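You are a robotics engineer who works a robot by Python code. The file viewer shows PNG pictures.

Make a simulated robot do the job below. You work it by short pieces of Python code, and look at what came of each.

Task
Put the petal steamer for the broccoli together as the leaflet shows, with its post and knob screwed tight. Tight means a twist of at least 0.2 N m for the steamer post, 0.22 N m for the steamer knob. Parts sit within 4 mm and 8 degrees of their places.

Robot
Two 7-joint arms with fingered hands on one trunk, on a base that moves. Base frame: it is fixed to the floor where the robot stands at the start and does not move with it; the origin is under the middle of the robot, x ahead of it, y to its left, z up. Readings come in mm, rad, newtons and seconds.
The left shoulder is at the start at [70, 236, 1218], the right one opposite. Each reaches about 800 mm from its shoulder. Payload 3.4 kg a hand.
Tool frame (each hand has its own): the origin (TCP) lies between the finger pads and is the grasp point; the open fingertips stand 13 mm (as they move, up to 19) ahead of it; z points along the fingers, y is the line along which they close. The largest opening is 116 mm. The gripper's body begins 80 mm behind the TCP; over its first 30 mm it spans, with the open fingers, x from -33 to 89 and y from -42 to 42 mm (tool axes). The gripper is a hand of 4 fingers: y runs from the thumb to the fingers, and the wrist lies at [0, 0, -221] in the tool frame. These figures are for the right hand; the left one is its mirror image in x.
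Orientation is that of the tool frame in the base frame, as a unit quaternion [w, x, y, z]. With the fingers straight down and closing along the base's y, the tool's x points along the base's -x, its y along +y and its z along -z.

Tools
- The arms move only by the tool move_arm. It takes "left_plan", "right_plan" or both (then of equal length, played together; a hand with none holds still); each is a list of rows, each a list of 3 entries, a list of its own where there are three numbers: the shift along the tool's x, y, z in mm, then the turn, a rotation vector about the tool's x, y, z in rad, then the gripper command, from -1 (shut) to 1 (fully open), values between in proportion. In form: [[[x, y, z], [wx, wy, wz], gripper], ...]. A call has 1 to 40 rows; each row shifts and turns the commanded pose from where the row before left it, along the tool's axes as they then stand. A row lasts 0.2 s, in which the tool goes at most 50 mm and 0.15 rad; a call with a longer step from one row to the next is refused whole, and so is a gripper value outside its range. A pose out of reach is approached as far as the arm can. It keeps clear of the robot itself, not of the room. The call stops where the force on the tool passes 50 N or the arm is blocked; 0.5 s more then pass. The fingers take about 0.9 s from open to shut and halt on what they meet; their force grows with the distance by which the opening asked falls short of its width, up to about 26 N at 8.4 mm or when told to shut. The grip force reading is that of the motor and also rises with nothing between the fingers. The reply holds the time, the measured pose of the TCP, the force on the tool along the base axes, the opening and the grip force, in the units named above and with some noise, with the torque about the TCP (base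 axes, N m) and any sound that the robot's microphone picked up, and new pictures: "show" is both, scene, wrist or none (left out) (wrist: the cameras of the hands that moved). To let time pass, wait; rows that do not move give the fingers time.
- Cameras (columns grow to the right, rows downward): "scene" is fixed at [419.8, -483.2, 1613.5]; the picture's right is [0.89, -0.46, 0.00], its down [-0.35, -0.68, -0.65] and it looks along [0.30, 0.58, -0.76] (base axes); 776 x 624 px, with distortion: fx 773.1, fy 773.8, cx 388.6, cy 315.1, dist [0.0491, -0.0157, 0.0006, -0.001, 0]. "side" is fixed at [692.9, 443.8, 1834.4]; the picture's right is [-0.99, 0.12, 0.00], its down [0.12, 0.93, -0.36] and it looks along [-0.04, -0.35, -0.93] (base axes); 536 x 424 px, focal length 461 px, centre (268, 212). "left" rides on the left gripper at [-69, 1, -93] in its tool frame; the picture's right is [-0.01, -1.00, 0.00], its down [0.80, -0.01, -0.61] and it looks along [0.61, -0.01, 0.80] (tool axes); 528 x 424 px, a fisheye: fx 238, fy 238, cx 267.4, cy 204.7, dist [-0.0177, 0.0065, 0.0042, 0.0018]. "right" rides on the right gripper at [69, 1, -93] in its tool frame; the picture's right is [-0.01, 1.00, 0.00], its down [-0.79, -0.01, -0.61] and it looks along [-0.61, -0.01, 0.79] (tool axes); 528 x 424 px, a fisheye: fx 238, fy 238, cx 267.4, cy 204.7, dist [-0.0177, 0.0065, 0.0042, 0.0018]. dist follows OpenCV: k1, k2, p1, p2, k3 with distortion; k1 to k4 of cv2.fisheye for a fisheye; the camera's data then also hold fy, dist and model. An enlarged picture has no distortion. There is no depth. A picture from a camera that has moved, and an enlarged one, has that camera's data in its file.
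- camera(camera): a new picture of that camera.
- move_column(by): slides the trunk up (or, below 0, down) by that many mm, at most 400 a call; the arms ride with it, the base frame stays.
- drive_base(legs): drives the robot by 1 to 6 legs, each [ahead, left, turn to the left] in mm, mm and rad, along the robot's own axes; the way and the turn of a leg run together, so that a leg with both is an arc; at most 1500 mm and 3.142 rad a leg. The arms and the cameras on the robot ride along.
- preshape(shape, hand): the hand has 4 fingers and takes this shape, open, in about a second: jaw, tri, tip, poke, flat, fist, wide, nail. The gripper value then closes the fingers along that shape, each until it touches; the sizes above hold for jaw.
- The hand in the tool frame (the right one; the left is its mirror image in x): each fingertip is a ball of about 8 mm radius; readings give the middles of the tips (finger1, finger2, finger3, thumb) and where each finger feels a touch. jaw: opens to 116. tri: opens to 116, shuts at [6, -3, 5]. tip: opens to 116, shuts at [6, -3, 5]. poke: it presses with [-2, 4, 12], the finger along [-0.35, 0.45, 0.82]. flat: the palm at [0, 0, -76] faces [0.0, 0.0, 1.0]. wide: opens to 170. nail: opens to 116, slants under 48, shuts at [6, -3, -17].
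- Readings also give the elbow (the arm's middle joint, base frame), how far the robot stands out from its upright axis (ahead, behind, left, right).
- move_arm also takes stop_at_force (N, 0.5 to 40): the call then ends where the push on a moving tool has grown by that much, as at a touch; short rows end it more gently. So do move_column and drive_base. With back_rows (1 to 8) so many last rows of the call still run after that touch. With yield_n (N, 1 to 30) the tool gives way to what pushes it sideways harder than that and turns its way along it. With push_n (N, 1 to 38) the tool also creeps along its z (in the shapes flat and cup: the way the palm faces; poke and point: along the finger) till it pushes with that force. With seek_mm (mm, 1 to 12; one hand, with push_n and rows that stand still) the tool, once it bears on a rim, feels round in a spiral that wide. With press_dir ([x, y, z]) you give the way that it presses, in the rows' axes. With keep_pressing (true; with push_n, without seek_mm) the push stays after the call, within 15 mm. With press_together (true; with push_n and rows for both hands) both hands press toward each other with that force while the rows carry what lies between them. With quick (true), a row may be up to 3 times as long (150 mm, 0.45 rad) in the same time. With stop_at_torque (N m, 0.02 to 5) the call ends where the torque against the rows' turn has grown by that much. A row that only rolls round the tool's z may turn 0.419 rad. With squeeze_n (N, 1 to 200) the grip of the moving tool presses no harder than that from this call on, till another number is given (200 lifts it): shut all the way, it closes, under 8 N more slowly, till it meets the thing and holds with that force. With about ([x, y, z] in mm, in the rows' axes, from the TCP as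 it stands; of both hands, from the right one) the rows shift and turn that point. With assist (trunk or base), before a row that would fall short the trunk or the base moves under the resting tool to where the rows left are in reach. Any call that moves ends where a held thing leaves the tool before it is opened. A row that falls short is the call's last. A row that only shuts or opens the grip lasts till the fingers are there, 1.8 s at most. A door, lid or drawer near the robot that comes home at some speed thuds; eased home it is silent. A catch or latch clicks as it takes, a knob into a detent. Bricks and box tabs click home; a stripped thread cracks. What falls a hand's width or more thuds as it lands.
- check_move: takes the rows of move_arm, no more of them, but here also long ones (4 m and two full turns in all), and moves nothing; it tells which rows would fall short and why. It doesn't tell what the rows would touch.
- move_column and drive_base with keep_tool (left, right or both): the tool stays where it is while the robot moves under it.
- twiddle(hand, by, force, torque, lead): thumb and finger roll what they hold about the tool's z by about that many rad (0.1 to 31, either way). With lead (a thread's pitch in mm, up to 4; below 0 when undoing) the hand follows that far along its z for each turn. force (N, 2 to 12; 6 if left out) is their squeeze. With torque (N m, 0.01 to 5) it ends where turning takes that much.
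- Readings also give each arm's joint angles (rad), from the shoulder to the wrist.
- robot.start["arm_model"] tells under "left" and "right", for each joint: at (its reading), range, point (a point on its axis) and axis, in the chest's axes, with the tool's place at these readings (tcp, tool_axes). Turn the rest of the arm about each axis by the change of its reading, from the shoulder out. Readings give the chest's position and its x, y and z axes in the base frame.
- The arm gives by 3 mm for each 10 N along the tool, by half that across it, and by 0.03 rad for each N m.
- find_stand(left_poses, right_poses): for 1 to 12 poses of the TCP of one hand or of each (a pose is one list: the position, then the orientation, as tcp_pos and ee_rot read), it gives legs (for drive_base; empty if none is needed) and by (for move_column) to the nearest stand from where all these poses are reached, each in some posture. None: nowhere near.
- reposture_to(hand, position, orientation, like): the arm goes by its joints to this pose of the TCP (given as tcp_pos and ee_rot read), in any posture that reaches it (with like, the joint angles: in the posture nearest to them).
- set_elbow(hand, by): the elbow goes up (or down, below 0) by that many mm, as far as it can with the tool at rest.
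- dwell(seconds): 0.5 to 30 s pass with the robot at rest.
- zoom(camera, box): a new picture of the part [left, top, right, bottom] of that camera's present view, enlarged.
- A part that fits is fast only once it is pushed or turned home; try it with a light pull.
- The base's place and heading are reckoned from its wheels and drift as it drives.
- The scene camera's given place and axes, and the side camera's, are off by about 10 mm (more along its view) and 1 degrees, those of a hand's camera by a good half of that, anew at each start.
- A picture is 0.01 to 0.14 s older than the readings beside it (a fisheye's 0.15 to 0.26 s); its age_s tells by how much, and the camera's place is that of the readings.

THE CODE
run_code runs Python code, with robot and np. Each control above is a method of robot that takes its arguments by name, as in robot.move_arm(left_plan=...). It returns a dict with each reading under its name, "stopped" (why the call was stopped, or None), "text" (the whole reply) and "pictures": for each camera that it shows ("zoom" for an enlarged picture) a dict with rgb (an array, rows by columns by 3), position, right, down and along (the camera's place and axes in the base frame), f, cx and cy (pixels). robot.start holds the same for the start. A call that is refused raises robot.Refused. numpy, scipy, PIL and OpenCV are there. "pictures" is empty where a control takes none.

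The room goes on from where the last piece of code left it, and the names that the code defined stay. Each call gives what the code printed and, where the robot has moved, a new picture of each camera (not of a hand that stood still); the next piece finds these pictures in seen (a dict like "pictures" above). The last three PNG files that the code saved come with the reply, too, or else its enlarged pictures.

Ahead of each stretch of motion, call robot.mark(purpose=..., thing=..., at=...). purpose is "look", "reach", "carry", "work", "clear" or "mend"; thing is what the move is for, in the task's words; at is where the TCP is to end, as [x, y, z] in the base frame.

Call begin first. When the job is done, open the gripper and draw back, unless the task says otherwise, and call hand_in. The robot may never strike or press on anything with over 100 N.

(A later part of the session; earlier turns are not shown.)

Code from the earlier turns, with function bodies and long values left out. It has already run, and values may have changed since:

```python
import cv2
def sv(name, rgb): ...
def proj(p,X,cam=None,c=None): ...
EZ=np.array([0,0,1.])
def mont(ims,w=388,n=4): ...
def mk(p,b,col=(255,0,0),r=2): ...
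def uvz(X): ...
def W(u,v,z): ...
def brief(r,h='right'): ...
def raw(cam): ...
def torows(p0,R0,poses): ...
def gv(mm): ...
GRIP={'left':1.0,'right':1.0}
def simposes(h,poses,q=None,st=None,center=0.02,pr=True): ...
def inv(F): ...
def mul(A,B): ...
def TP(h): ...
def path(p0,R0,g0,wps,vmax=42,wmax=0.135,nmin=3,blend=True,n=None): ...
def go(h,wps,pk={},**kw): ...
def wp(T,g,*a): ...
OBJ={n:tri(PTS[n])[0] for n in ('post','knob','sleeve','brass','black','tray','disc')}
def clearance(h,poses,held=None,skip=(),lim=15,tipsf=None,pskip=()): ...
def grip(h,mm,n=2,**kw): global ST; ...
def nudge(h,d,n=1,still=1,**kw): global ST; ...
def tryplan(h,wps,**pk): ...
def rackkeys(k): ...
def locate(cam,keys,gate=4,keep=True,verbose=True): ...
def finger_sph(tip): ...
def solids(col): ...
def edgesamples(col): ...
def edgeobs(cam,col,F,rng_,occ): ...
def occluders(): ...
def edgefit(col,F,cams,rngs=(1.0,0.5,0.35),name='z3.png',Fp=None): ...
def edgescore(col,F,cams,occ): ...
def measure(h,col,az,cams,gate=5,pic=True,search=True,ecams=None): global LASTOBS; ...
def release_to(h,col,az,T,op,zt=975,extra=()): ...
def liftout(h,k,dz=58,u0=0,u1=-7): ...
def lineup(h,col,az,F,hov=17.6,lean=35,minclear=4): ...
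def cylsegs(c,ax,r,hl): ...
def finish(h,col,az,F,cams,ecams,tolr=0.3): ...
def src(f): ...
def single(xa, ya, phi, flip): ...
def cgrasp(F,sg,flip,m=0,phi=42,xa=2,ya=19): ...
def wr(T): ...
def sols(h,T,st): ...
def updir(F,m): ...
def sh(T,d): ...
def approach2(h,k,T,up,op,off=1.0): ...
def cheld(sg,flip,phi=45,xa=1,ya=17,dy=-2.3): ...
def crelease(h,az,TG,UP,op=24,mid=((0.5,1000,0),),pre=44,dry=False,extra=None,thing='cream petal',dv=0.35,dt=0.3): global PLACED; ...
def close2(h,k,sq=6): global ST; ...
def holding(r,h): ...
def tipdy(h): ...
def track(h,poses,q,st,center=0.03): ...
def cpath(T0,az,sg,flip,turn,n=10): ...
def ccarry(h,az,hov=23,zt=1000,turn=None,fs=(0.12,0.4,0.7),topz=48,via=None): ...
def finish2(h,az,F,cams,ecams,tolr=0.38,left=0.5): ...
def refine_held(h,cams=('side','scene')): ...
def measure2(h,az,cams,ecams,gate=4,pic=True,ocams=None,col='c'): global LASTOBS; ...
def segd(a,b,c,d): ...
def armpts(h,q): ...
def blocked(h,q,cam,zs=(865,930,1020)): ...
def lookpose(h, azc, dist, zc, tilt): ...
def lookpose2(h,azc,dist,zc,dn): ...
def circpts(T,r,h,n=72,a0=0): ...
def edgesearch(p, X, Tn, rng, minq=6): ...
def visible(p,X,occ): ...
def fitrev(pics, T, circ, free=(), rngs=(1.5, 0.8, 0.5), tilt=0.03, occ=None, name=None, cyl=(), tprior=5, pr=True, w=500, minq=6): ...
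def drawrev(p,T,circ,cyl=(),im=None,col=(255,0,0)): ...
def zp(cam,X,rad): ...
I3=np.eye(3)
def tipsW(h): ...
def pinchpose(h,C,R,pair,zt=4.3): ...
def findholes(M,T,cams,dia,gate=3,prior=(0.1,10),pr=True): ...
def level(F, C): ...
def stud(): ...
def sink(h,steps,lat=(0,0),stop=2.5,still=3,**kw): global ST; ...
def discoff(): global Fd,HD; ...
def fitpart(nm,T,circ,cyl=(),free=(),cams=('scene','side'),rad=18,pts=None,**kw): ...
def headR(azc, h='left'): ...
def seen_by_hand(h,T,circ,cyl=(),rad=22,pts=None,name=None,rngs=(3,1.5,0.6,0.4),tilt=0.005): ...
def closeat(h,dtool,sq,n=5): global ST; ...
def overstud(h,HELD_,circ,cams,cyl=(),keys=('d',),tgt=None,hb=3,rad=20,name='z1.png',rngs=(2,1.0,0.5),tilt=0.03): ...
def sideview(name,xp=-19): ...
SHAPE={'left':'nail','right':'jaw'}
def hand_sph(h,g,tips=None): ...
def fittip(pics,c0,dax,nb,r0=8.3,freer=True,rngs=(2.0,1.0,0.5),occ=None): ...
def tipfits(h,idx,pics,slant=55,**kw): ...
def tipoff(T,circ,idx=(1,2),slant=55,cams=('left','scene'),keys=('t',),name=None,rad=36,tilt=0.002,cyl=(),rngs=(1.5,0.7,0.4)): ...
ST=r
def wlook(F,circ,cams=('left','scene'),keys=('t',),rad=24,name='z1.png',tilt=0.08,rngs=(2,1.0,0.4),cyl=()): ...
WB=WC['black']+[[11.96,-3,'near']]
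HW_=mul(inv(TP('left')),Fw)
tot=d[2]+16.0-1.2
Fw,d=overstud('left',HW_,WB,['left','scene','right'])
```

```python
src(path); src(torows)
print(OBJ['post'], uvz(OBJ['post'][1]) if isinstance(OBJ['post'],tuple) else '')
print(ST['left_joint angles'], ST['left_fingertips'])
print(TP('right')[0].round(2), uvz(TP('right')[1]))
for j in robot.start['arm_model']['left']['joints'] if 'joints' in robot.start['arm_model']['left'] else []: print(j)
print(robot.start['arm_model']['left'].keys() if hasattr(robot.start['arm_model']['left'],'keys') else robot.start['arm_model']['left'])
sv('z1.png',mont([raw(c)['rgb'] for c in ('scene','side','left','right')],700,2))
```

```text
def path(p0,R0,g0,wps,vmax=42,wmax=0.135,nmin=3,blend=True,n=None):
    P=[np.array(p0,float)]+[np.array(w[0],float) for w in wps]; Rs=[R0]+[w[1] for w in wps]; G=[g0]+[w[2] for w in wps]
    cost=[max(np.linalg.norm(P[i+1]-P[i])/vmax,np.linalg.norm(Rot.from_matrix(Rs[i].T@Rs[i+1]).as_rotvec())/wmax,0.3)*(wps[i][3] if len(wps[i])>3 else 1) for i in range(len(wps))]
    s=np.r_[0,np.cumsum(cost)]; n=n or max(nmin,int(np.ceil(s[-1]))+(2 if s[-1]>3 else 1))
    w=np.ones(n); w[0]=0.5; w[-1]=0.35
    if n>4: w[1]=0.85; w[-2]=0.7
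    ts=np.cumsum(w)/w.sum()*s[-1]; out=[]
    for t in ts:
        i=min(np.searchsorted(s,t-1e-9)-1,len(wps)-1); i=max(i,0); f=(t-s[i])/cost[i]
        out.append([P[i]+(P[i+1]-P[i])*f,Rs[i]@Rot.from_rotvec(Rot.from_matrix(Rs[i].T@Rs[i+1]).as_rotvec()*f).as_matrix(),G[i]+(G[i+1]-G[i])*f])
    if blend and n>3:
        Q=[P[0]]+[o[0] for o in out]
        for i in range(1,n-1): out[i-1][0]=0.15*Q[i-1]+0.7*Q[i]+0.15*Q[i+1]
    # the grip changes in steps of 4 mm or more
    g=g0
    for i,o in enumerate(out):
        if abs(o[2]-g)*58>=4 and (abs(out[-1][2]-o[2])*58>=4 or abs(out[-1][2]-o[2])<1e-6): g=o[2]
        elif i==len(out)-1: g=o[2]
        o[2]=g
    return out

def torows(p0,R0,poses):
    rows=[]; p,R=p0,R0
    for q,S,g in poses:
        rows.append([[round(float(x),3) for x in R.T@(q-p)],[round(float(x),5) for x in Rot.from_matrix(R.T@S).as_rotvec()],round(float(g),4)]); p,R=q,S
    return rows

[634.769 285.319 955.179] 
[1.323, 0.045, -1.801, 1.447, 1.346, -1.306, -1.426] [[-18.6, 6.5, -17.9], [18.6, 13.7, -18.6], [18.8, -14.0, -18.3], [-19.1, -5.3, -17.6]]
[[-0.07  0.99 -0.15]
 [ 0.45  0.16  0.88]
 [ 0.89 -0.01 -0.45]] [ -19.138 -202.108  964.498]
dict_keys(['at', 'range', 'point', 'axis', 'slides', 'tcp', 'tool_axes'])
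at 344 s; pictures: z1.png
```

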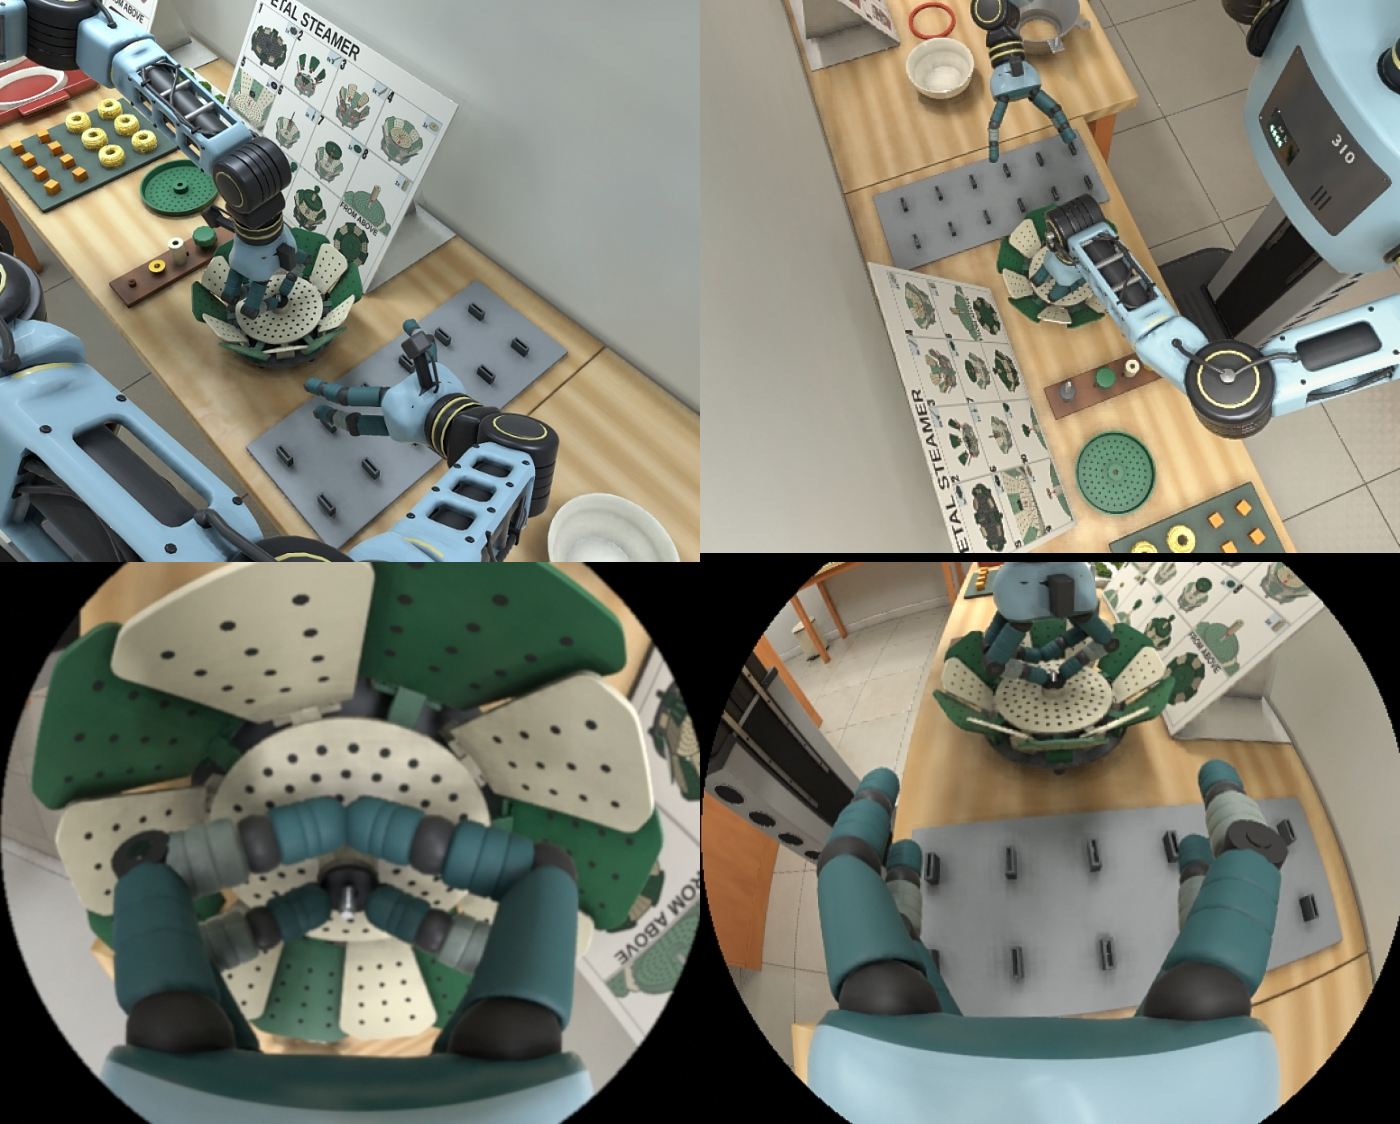

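```python
PO=OBJ['post'].copy()
R0,p0=TP('left')
wps=[(p0+EZ*45,R0,gv(32)),(W(20,70,968),headR(140),gv(32)),(np.r_[PO[:2],968],headR(195),gv(32))]
ok,t,poses=tryplan('left',wps); print(ok,t,len(poses)); q=simposes('left',poses)
clearance('left',poses,lim=25)
print(robot.start['arm_model']['left']['range'])
# the stroke over the stud
S=stud()
ps=[(np.r_[S[:2],945],headR(a),0) for a in list(range(195,345,15))+list(range(345,0,-15))]
q=simposes('left',ps,q=q)
```

```text
True every row is in reach 15
1 [ 1.35  0.06 -1.77  1.47  1.37 -1.34 -1.43] 0.0 wrist d 466 elbow [ -65.  306. 1189.]
2 [ 1.39  0.08 -1.74  1.52  1.4  -1.38 -1.39] 0.0 wrist d 459 elbow [ -62.  313. 1200.]
3 [ 1.41  0.12 -1.72  1.55  1.41 -1.4  -1.28] 0.0 wrist d 452 elbow [ -61.  323. 1206.]
4 [ 1.43  0.17 -1.7   1.59  1.43 -1.42 -1.16] 0.0 wrist d 446 elbow [ -61.  334. 1211.]
5 [ 1.44  0.21 -1.68  1.61  1.44 -1.44 -1.05] 0.0 wrist d 441 elbow [ -61.  345. 1215.]
6 [ 1.46  0.25 -1.66  1.64  1.45 -1.46 -0.94] 0.0 wrist d 436 elbow [ -62.  356. 1220.]
7 [ 1.47  0.29 -1.65  1.66  1.46 -1.47 -0.84] 0.0 wrist d 432 elbow [ -63.  368. 1223.]
8 [ 1.47  0.34 -1.65  1.67  1.46 -1.47 -0.74] 0.0 wrist d 429 elbow [ -66.  381. 1224.]
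9 [ 1.47  0.39 -1.65  1.69  1.46 -1.47 -0.65] 0.0 wrist d 427 elbow [ -69.  394. 1224.]
10 [ 1.47  0.43 -1.64  1.69  1.46 -1.46 -0.56] 0.0 wrist d 426 elbow [ -73.  406. 1225.]
11 [ 1.47  0.48 -1.64  1.7   1.46 -1.46 -0.48] 0.0 wrist d 425 elbow [ -78.  418. 1225.]
12 [ 1.47  0.52 -1.64  1.7   1.47 -1.46 -0.39] 0.0 wrist d 425 elbow [ -82.  428. 1225.]
13 [ 1.46  0.56 -1.64  1.69  1.47 -1.46 -0.31] 0.0 wrist d 426 elbow [ -87.  438. 1226.]
14 [ 1.46  0.59 -1.63  1.69  1.47 -1.46 -0.25] 0.0 wrist d 427 elbow [ -90.  445. 1226.]
15 [ 1.46  0.6  -1.63  1.68  1.47 -1.46 -0.22] 0.0 wrist d 428 elbow [ -92.  448. 1226.]
left clearances {('hand', 'stud'): (9.2, 1), ('hand', 'post'): (20.6, 13)}
[[-1.15192, 2.96706], [-0.40143, 2.56563], [-2.56563, 2.56563], [0.03491, 2.51327], [-2.86234, 2.86234], [-2.00713, 2.00713], [-3.00197, 3.00197]]
1 [ 1.41  0.02 -1.67  1.46  1.42 -1.45  0.15] 0.0 wrist d 468 elbow [ -62.  294. 1206.]
2 [ 1.4   0.02 -1.66  1.46  1.41 -1.46  0.41] 0.0 wrist d 468 elbow [ -62.  295. 1204.]
3 [ 1.39  0.02 -1.65  1.46  1.4  -1.47  0.67] 0.0 wrist d 468 elbow [ -62.  295. 1202.]
4 [ 1.38  0.02 -1.64  1.46  1.39 -1.48  0.93] 0.0 wrist d 468 elbow [ -63.  295. 1200.]
5 [ 1.37  0.02 -1.63  1.46  1.38 -1.49  1.19] 0.0 wrist d 468 elbow [ -63.  295. 1198.]
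6 [ 1.36  0.02 -1.62  1.46  1.37 -1.49  1.45] 0.0 wrist d 468 elbow [ -64.  295. 1195.]
7 [ 1.35  0.02 -1.61  1.46  1.36 -1.5   1.71] 0.0 wrist d 468 elbow [ -64.  295. 1193.]
8 [ 1.34  0.02 -1.6   1.46  1.35 -1.51  1.97] 0.0 wrist d 468 elbow [ -65.  295. 1190.]
9 [ 1.33  0.02 -1.59  1.46  1.33 -1.52  2.23] 0.0 wrist d 468 elbow [ -65.  296. 1187.]
10 [ 1.32  0.02 -1.57  1.46  1.32 -1.53  2.49] 0.0 wrist d 468 elbow [ -66.  296. 1184.]
11 [ 1.3   0.02 -1.56  1.46  1.31 -1.55  2.75] 0.0 wrist d 468 elbow [ -67.  296. 1181.]
12 [ 1.32  0.02 -1.58  1.46  1.32 -1.53  2.49] 0.0 wrist d 468 elbow [ -66.  296. 1185.]
13 [ 1.33  0.02 -1.59  1.46  1.34 -1.52  2.23] 0.0 wrist d 468 elbow [ -65.  296. 1189.]
14 [ 1.35  0.02 -1.61  1.46  1.36 -1.51  1.97] 0.0 wrist d 468 elbow [ -64.  295. 1192.]
15 [ 1.36  0.02 -1.62  1.46  1.37 -1.49  1.71] 0.0 wrist d 468 elbow [ -64.  295. 1196.]
16 [ 1.38  0.02 -1.63  1.46  1.38 -1.48  1.45] 0.0 wrist d 468 elbow [ -63.  295. 1199.]
17 [ 1.39  0.02 -1.65  1.46  1.4  -1.47  1.19] 0.0 wrist d 468 elbow [ -62.  295. 1201.]
18 [ 1.4   0.02 -1.66  1.46  1.41 -1.46  0.93] 0.0 wrist d 468 elbow [ -62.  295. 1204.]
19 [ 1.41  0.02 -1.67  1.46  1.42 -1.45  0.67] 0.0 wrist d 468 elbow [ -62.  294. 1206.]
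20 [ 1.42  0.02 -1.68  1.46  1.43 -1.44  0.41] 0.0 wrist d 468 elbow [ -61.  294. 1209.]
21 [ 1.43  0.02 -1.69  1.46  1.44 -1.44  0.15] 0.0 wrist d 468 elbow [ -61.  294. 1211.]
22 [ 1.43  0.02 -1.69  1.46  1.45 -1.43 -0.11] 0.0 wrist d 468 elbow [ -61.  294. 1212.]
23 [ 1.44  0.02 -1.7   1.46  1.46 -1.42 -0.37] 0.0 wrist d 468 elbow [ -60.  294. 1214.]
24 [ 1.45  0.02 -1.71  1.46  1.46 -1.42 -0.63] 0.0 wrist d 468 elbow [ -60.  293. 1216.]
25 [ 1.45  0.01 -1.72  1.46  1.47 -1.41 -0.89] 0.0 wrist d 468 elbow [ -60.  293. 1217.]
26 [ 1.46  0.01 -1.72  1.46  1.48 -1.41 -1.16] 0.0 wrist d 468 elbow [ -60.  293. 1219.]
27 [ 1.46  0.01 -1.73  1.46  1.48 -1.4  -1.42] 0.0 wrist d 468 elbow [ -60.  293. 1220.]
28 [ 1.47  0.01 -1.73  1.46  1.49 -1.4  -1.68] 0.0 wrist d 468 elbow [ -59.  293. 1221.]
29 [ 1.47  0.01 -1.74  1.46  1.49 -1.39 -1.94] 0.0 wrist d 468 elbow [ -59.  292. 1222.]
30 [ 1.48  0.01 -1.74  1.46  1.5  -1.39 -2.2 ] 0.0 wrist d 468 elbow [ -59.  292. 1223.]
31 [ 1.48  0.01 -1.74  1.46  1.5  -1.39 -2.46] 0.0 wrist d 468 elbow [ -59.  292. 1224.]
32 [ 1.48  0.01 -1.75  1.46  1.5  -1.38 -2.72] 0.0 wrist d 468 elbow [ -59.  292. 1225.]
33 [ 1.55 -0.   -1.82  1.47  1.57 -1.32 -2.97] 0.008 wrist d 466 elbow [ -58.  289. 1241.]
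at 344 s; pictures: scene, side
```

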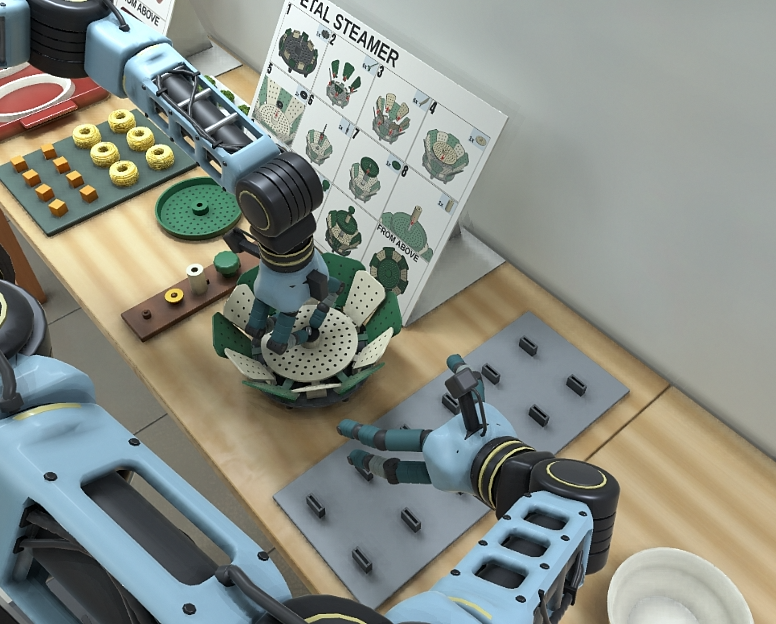

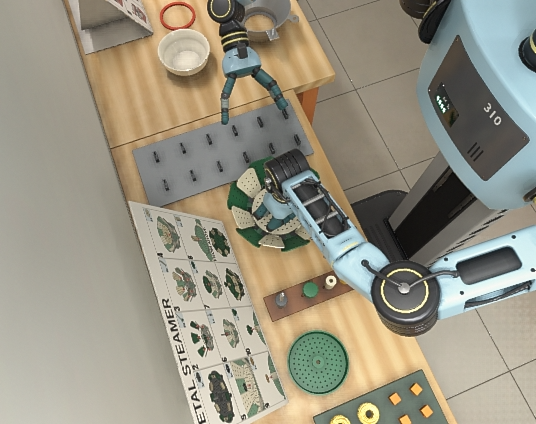

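```python
robot.mark(purpose='clear',thing='black washer',at=[float(x) for x in p0+EZ*45])
r=grip('left',32,2)
print(r['text'][-400:])
R0,p0=TP('left')
robot.mark(purpose='reach',thing='steamer post',at=[float(PO[0]),float(PO[1]),884.0])
wps=[(p0+EZ*45,R0,gv(32)),(W(20,70,968),headR(140),gv(32)),(np.r_[PO[:2],968],headR(195),gv(32))]
r=go('left',wps)
r=robot.preshape(shape='jaw',hand='left'); ST=r; SHAPE['left']='jaw'; GRIP['left']=1.0; brief(r,'left')
for c in ('left','right','scene','side'): raw(c)
locate('right',['d'],4,keep=False)
sv('z1.png',mont([zp(c,[stud(),stud()-EZ*16],20)['rgb'] for c in ('scene','right','side')],500,3))
```

```text
t 344.8 stop None pos [602.5, 90.3, 870.9] F [0.1, 0.3, -1.4] T [0.0, -0.03, 0.02] open 32.2 grip 0.1 q [1.323, 0.047, -1.803, 1.449, 1.344, -1.306, -1.424]
[[-18.3, 23.9, -16.3], [19.3, 24.8, -17.6], [18.5, -23.4, -18.2], [-18.9, -23.7, -16.8]] None
1.52, -1.943, 1.705, 2.77, -1.08, -0.429]
right_elbow: [426.7, -408.1, 1235.2]
left joints allow a turn about the tool's z of: [1.571, -4.887]
trunk travel left (down, up): [-760.0, 180.0]
robot x, y, heading: [203.2, 60.6, 0.233]
stands out: [476.0, 263.0, 293.0, 571.0]
chest position: [205.4, 61.0, 1253.0]
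chest axes: [[0.9719, 0.2354, -0.0023], [-0.2354, 0.9719, 0.0018], [0.0027, -0.0012, 1.0]]
t 348.6 stop None pos [636.0, 282.2, 967.2] F [0.2, -0.4, -0.2] T [0.03, -0.03, 0.01] open 32.2 grip 0.0 q [1.478, 0.604, -1.646, 1.7, 1.477, -1.454, -0.206]
t 349.5 stop None pos [636.0, 280.8, 966.9] F [0.2, 0.2, -0.3] T [-0.02, 0.0, 0.0] open 113.3 grip 0.1 q [1.478, 0.602, -1.644, 1.698, 1.478, -1.456, -0.208]
locate right {'d': 79} med 0.008 max 0.18 rot [-0.2  0.4 -0.5] shift [-0.51  2.95  0.64] at pts [ 0.45 -2.92 -0.59]
at 350 s; pictures: scene, left, side, z1.png
```

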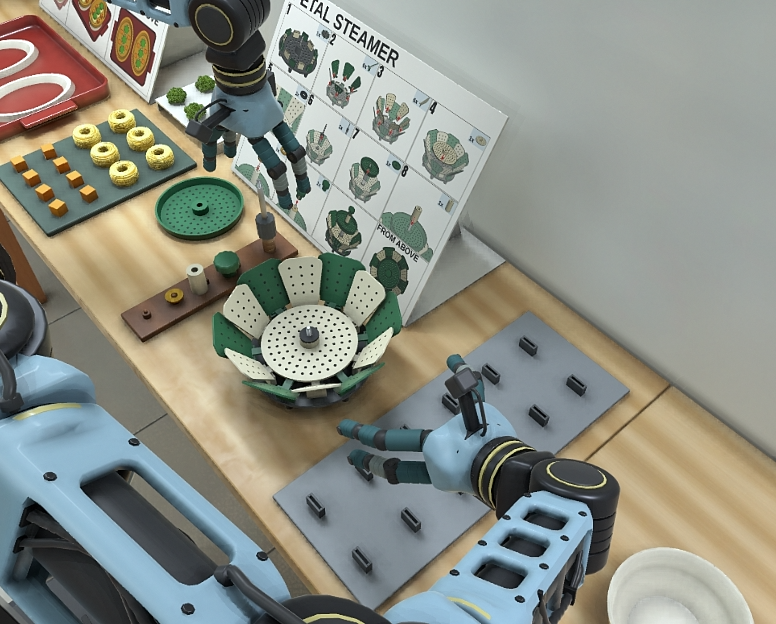

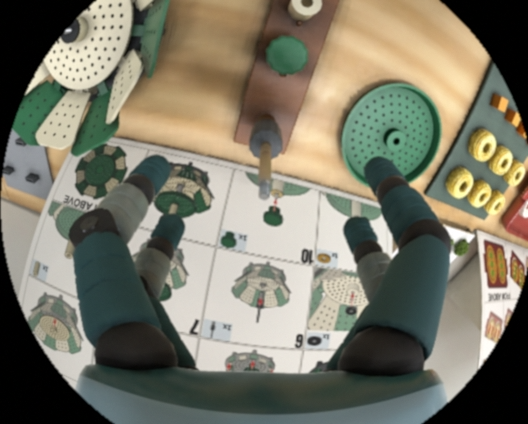

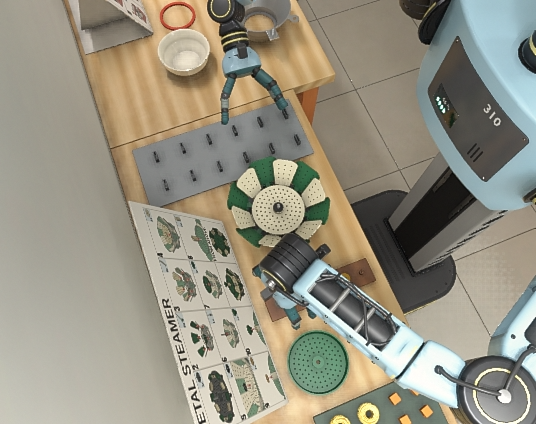

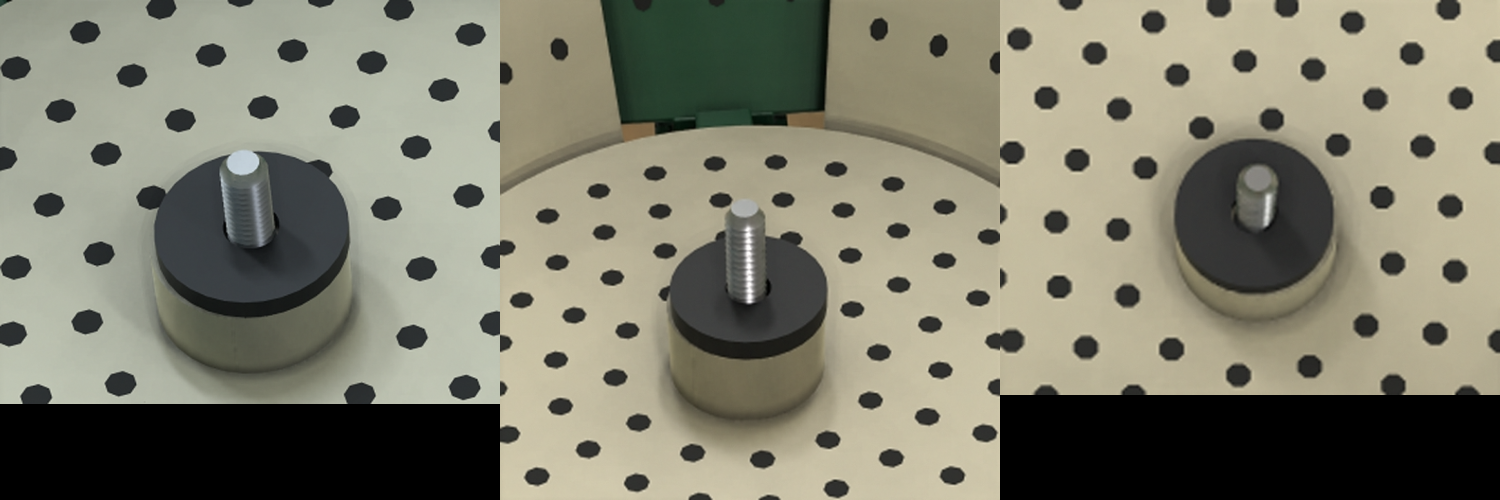

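```python
locate('left',['t','d'],4,keep=False)
Pb=np.r_[PO[:2],829.3]
pics=[zp(c,[Pb,PO],22) for c in ('left','scene')]
sv('z1.png',mont([p['rgb'] for p in pics],700,2))
p=robot.zoom(camera='scene',box=[290,110,480,290])['pictures']['zoom']; sv('z2.png',p['rgb'])
p=robot.zoom(camera='left',box=[200,170,340,330])['pictures']['zoom']; sv('z3.png',np.ascontiguousarray(p['rgb'][::-1,::-1]))
```

```text
locate left {'t': 71, 'd': 65} med 0.024 max 0.54 rot [-2.3 -0.2  1.5] shift [-1.77 -1.52 -0.47] at pts [1.41 1.16 0.43]
at 350 s; pictures: z1.png, z2.png, z3.png
```

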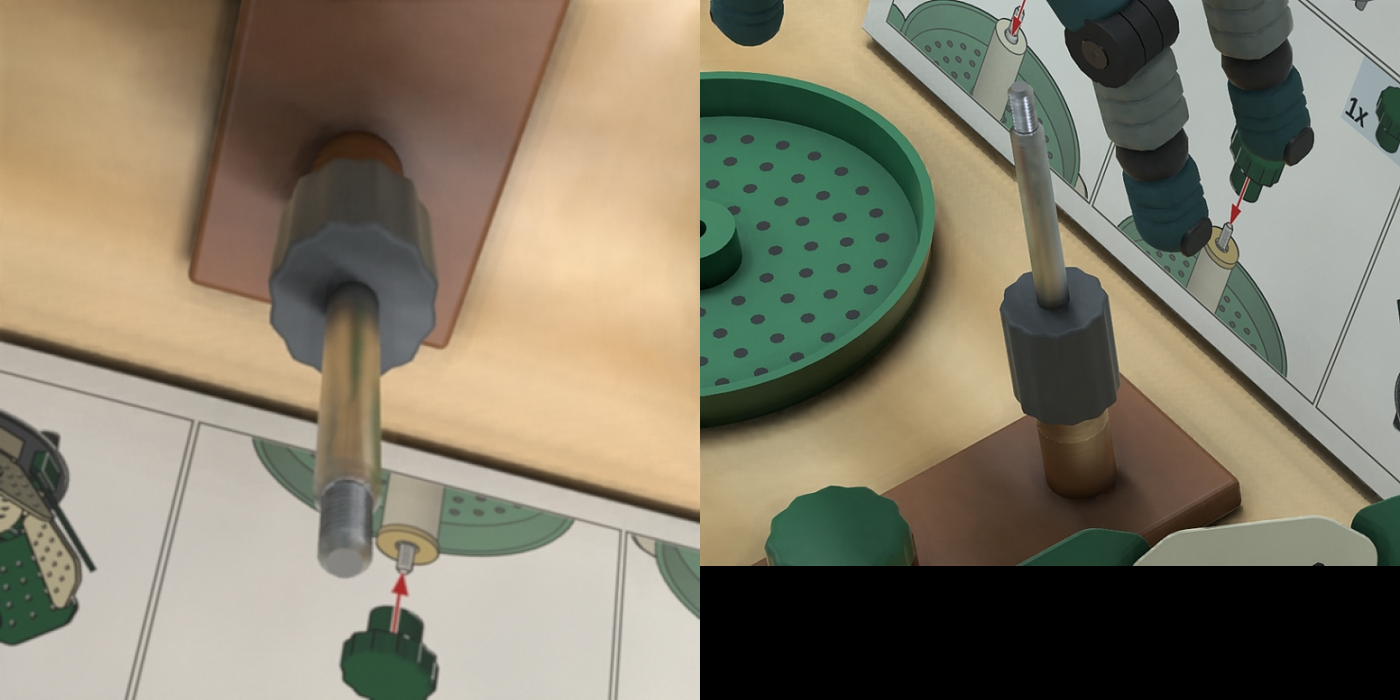

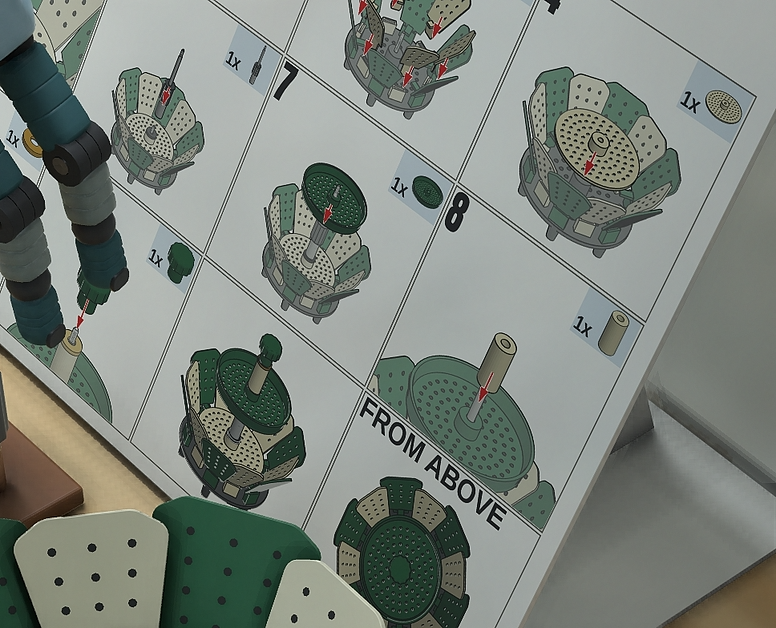

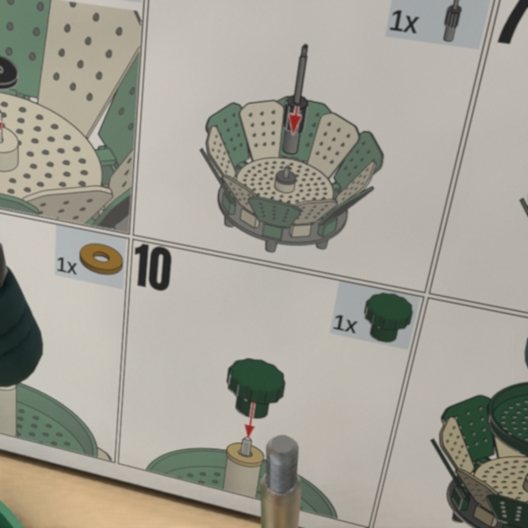

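```python
PC=[[2.0,126.0,'full'],[9.0,0,'near']]; PY=[[4.0,64,112],[9.0,2,24]]
F,C_,Y_=fitrev(pics,(I3,Pb),PC,cyl=PY,free=[(0,0),(0,1),('c',0),('c',1)],rngs=(2,1,0.5),tilt=0.01,occ=occluders(),name='z1.png',w=750)
print('in the tool',mul(inv(TP('left')),F)[1].round(2), uvz(TP('left')[1]))
FP=F
# the flutes: radius of the top outline, seen from the hand camera
p=zp('left',F[1]+EZ*60,18); im=p['rgb'].copy()
for r_,col in ((12,(255,0,0)),(13,(0,255,0)),(14,(0,0,255))):
    a=np.linspace(0,2*np.pi,90); mk(im,proj(p,F[1]+np.c_[r_*np.cos(a),r_*np.sin(a),0*a+60]),col,1)
sv('z2.png',cv2.resize(im,None,fx=1.5,fy=1.5))
```

```text
fit {'left': 135, 'scene': 179} med 0.05, 57 over 0.3; at [ 74.53 194.74 829.31] tilt (u,v) deg [-0.06 -0.02] [[np.float64(2.92), np.float64(125.69)], [9.0, 0]] [np.float64(3.97), np.float64(8.96)]
in the tool [  2.68   0.02 137.58] [ 72.113 193.968 966.888]
at 350 s; pictures: z1.png, z2.png
```

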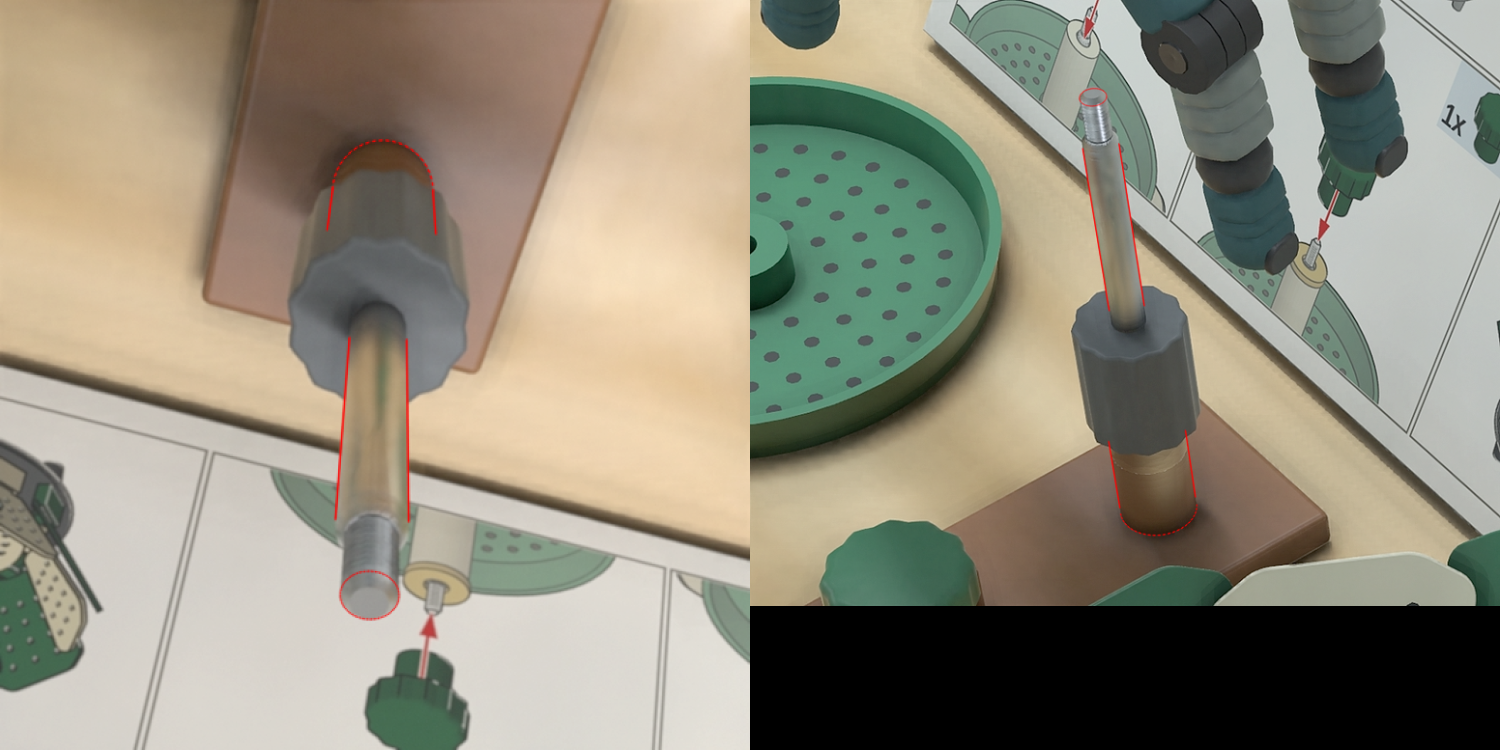

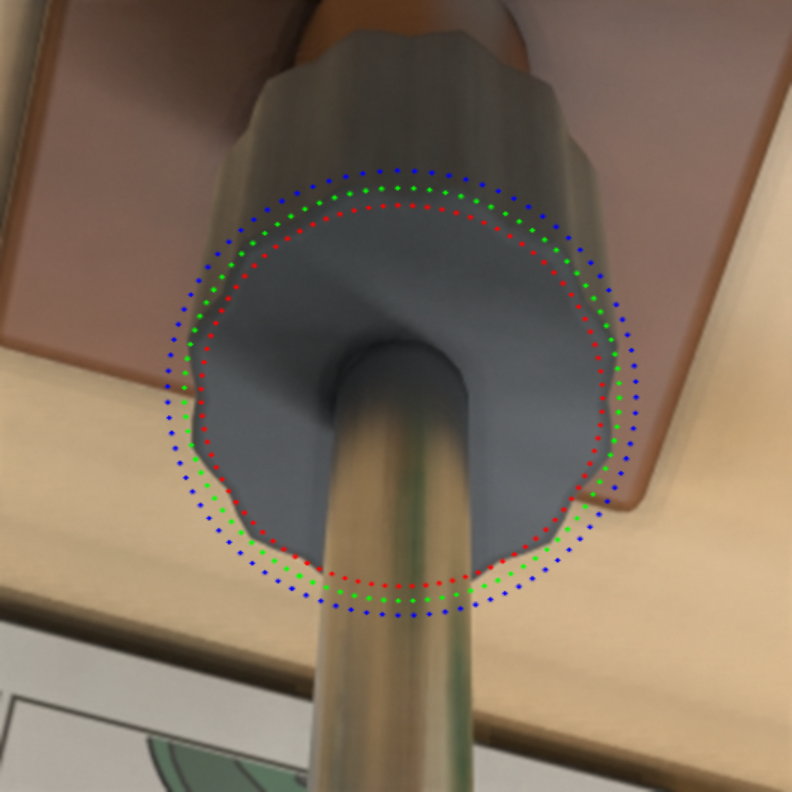

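```python
R=headR(195); C=np.r_[FP[1][:2],884.5]
wps=[(C+EZ*40,R,gv(44)),(C,R,gv(24))]
ok,t,poses=tryplan('left',wps,vmax=28); print(ok,t,len(poses)); clearance('left',poses,lim=25)
r=go('left',wps,pk=dict(vmax=28),still=3)
print(r['left_fingertips'], r.get('left_touch'))
PC=[[9.0,0,'near']]; PY=[[4.0,64,112],[9.0,2,24]]
raw('scene'); raw('side'); locate('left',['t','d'],4,keep=False)
pics=[zp(c,[FP[1]+EZ*20,FP[1]+EZ*90],30) for c in ('left','scene')]
c,ims=tipfits('left',(0,1,2,3),pics,35,r0=8.0,freer=False); R_,p_=TP('left')
print('post in the tool',(R_.T@(FP[1]+EZ*50-p_)).round(2),'from the middle of the tips',(R_.T@(FP[1]+EZ*50-c.mean(0))).round(2))
sv('z1.png',mont([drawrev(p,FP,PC,PY,im=im) for p,im in zip(pics,ims)],750,2))
```

```text
True every row is in reach 4
left clearances {('hand', 'post'): (4.1, 4)}
t 351.6 stop None pos [637.0, 282.5, 885.5] F [-0.5, 0.1, -0.4] T [0.0, -0.01, 0.0] open 23.9 grip 0.1 q [1.321, 0.55, -1.712, 1.578, 1.349, -1.304, -0.241]
[[-19.2, 18.4, 4.6], [19.3, 17.0, 3.6], [18.7, -17.0, 3.7], [-19.0, -16.8, 4.1]] None
locate left {'t': 76, 'd': 11} med 0.013 max 0.26 rot [-1.   2.   0.3] shift [-2.79 -0.78 -0.68] at pts [2.92 0.48 0.44]
 tip 0 reads [-19.2  18.4   4.6] seen at [-19.52  16.54   1.34] r 8.00 [26, 16] med 0.16
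 tip 1 reads [19.3 17.   3.6] seen at [15.68 17.68 -3.15] r 8.00 [23, 9] med 0.17
 tip 2 reads [ 18.7 -17.    3.7] seen at [ 21.1  -17.61   6.37] r 8.00 [29, 15] med 0.21
 tip 3 reads [-19.  -16.8   4.1] seen at [-21.4  -15.12  -1.33] r 8.00 [15, 45] med 0.07
post in the tool [0.33 1.18 5.3 ] from the middle of the tips [1.37 0.81 4.5 ]
at 352 s; pictures: scene, left, side, z1.png
```

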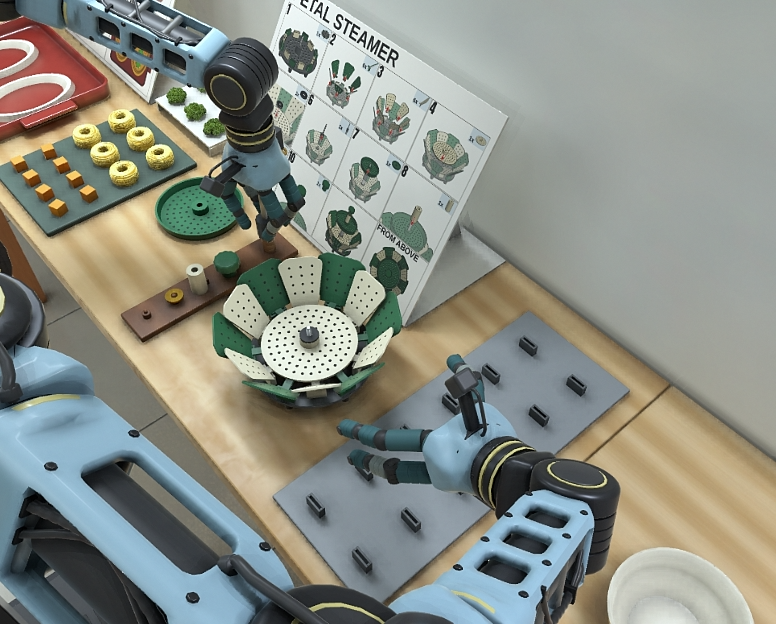

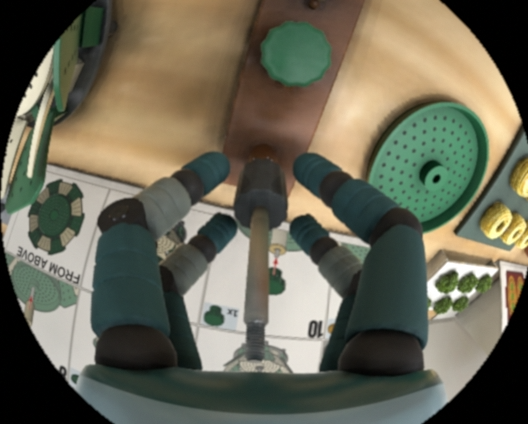

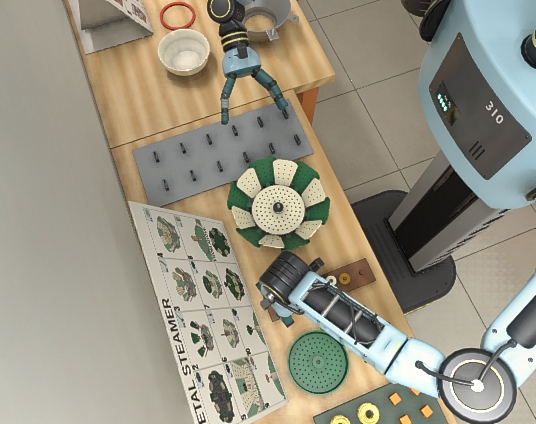

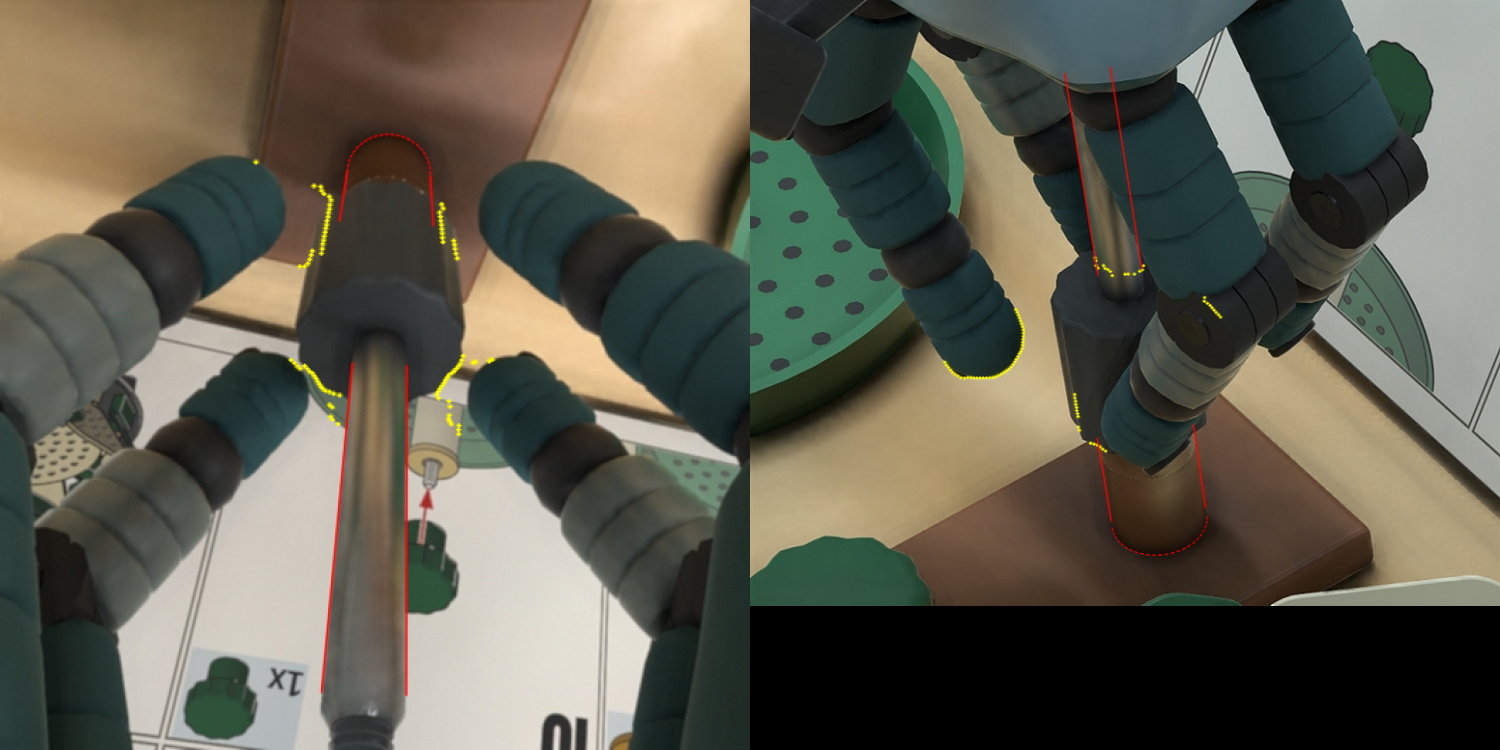

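```python
r=closeat('left',(0.3,0.8,0.8),200,n=5)
raw('scene'); raw('side'); locate('left',['t','d'],4,keep=False)
pics=[zp(c,[FP[1]+EZ*20,FP[1]+EZ*90],30) for c in ('left','scene')]
F,_,_=fitrev(pics,FP,PC,cyl=PY,rngs=(1.5,0.8,0.5),tilt=0.03,occ=occluders(),name='z1.png',w=750)
print('post in the tool',mul(inv(TP('left')),F)[1].round(2))
```

```text
t 353.7 stop None pos [638.1, 281.7, 884.1] F [0.6, -0.9, 0.2] T [0.0, 0.0, -0.01] open 0.0 grip 26.0 q [1.319, 0.545, -1.712, 1.571, 1.347, -1.302, -0.241]
[[-18.8, 6.3, 4.6], [18.8, 3.7, 4.8], [18.6, -4.8, 3.3], [-19.2, -3.2, 3.3]] None [-0.35, 0.16, -0.23]
locate left {'t': 82, 'd': 11} med 0.012 max 0.26 rot [-2.7  0.7  1.1] shift [-1.72 -1.09 -0.42] at pts [1.41 0.74 0.11]
fit {'left': 81, 'scene': 86} med 0.06, 19 over 0.3; at [ 74.69 195.18 829.13] tilt (u,v) deg [ 0.41 -0.77]
post in the tool [ 0.43 -0.77 54.23]
at 354 s; pictures: scene, left, side, z1.png
```

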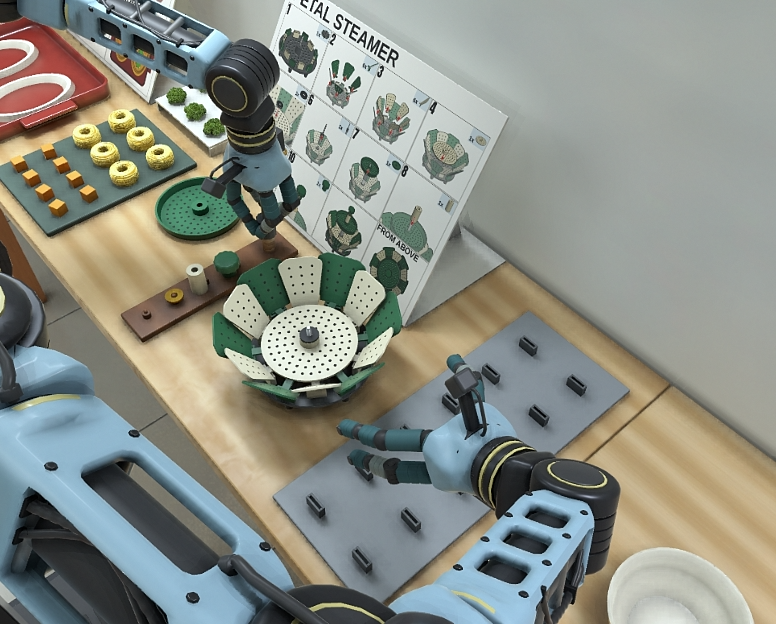

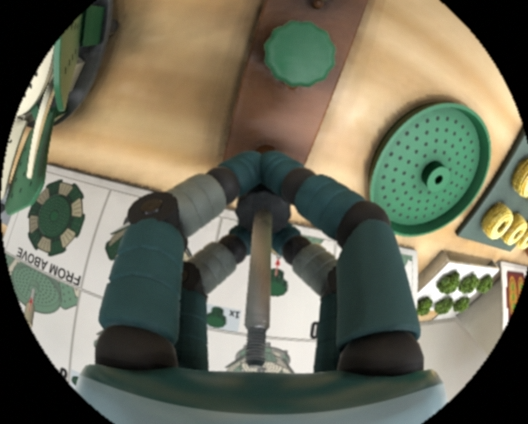

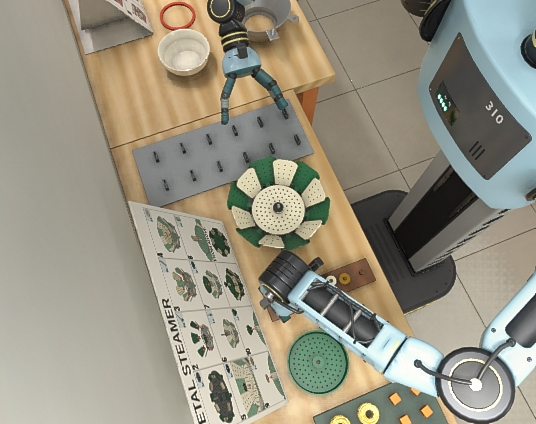

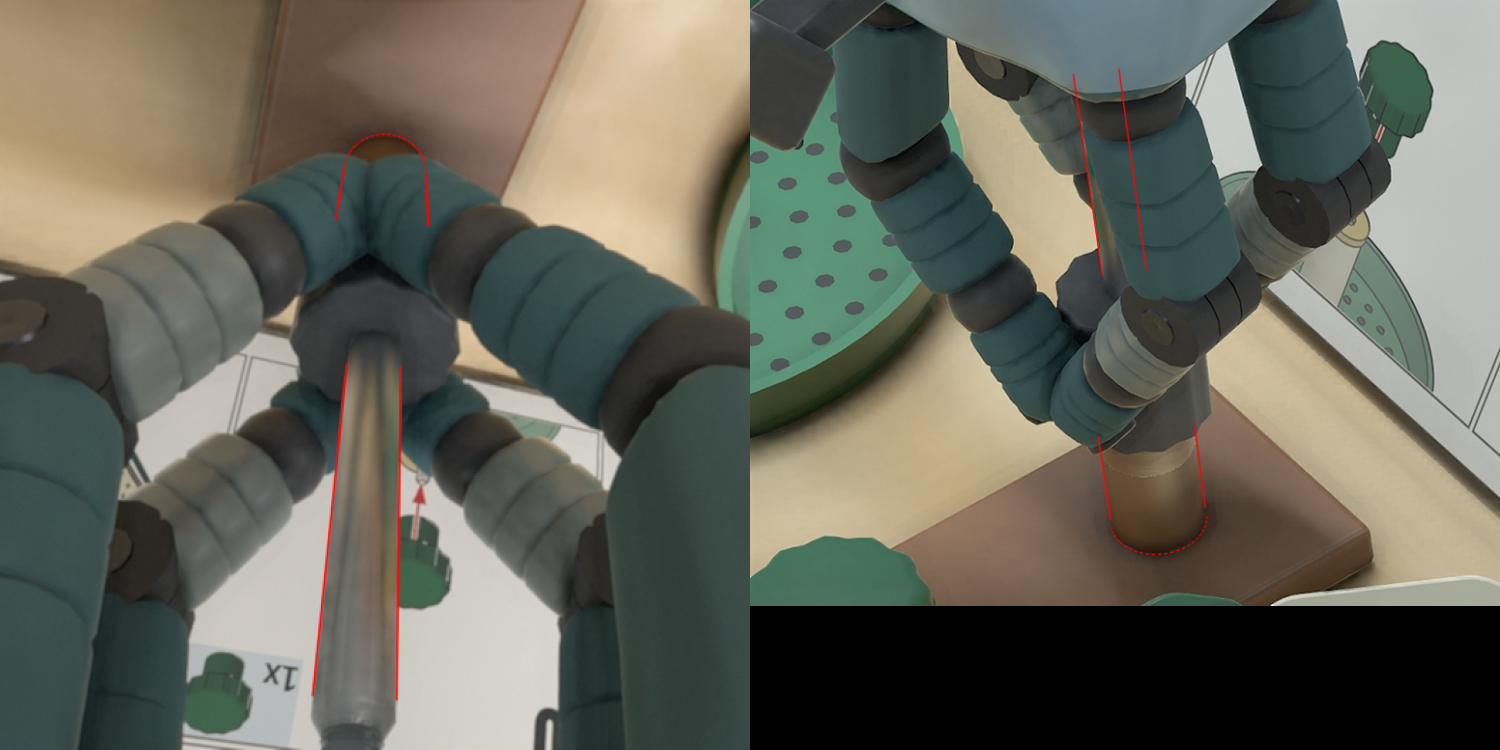

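```python
print([l for l in ST['text'].split('\n') if 'touch' in l or 'feel' in l])
HP=mul(inv(TP('left')),F)
robot.mark(purpose='carry',thing='steamer post',at=[float(stud()[0]),float(stud()[1]),946.0])
r=nudge('left',EZ*7,n=2,still=3)
print([l for l in r['text'].split('\n') if 'touch' in l or 'feel' in l or 'mean' in l], r['left_fingertips'])
raw('scene'); raw('side'); locate('left',['t','d'],4,keep=False)
F=mul(TP('left'),HP)
pics=[zp(c,[F[1]+EZ*10,F[1]+EZ*90],30) for c in ('left','scene')]
F,_,_=fitrev(pics,F,PC,cyl=PY,rngs=(2,1.0,0.5),tilt=0.03,occ=occluders(),name='z1.png',w=750)
print('post in the tool',mul(inv(TP('left')),F)[1].round(2))
```

```text
[]
t 354.8 stop None pos [639.7, 282.2, 890.1] F [0.2, -0.4, -1.2] T [-0.02, 0.04, 0.02] open 0.0 grip 25.9 q [1.328, 0.55, -1.703, 1.58, 1.356, -1.316, -0.243]
['left_mean force: [-0.5, -0.02, -0.5]', 'right_mean force: [-0.12, -0.06, -0.11]'] [[-18.8, 6.3, 4.6], [18.8, 3.7, 4.8], [18.6, -4.8, 3.3], [-19.2, -3.2, 3.3]]
locate left {'t': 82, 'd': 17} med 0.012 max 0.26 rot [-0.6  1.5 -0.2] shift [-1.16 -1.94  0.4 ] at pts [ 1.28  1.74 -0.53]
fit {'left': 76, 'scene': 96} med 0.05, 8 over 0.3; at [ 75.08 194.81 836.34] tilt (u,v) deg [ 1.02 -0.04]
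post in the tool [-0.34 -0.4  53.73]
at 355 s; pictures: scene, left, side, z1.png
```

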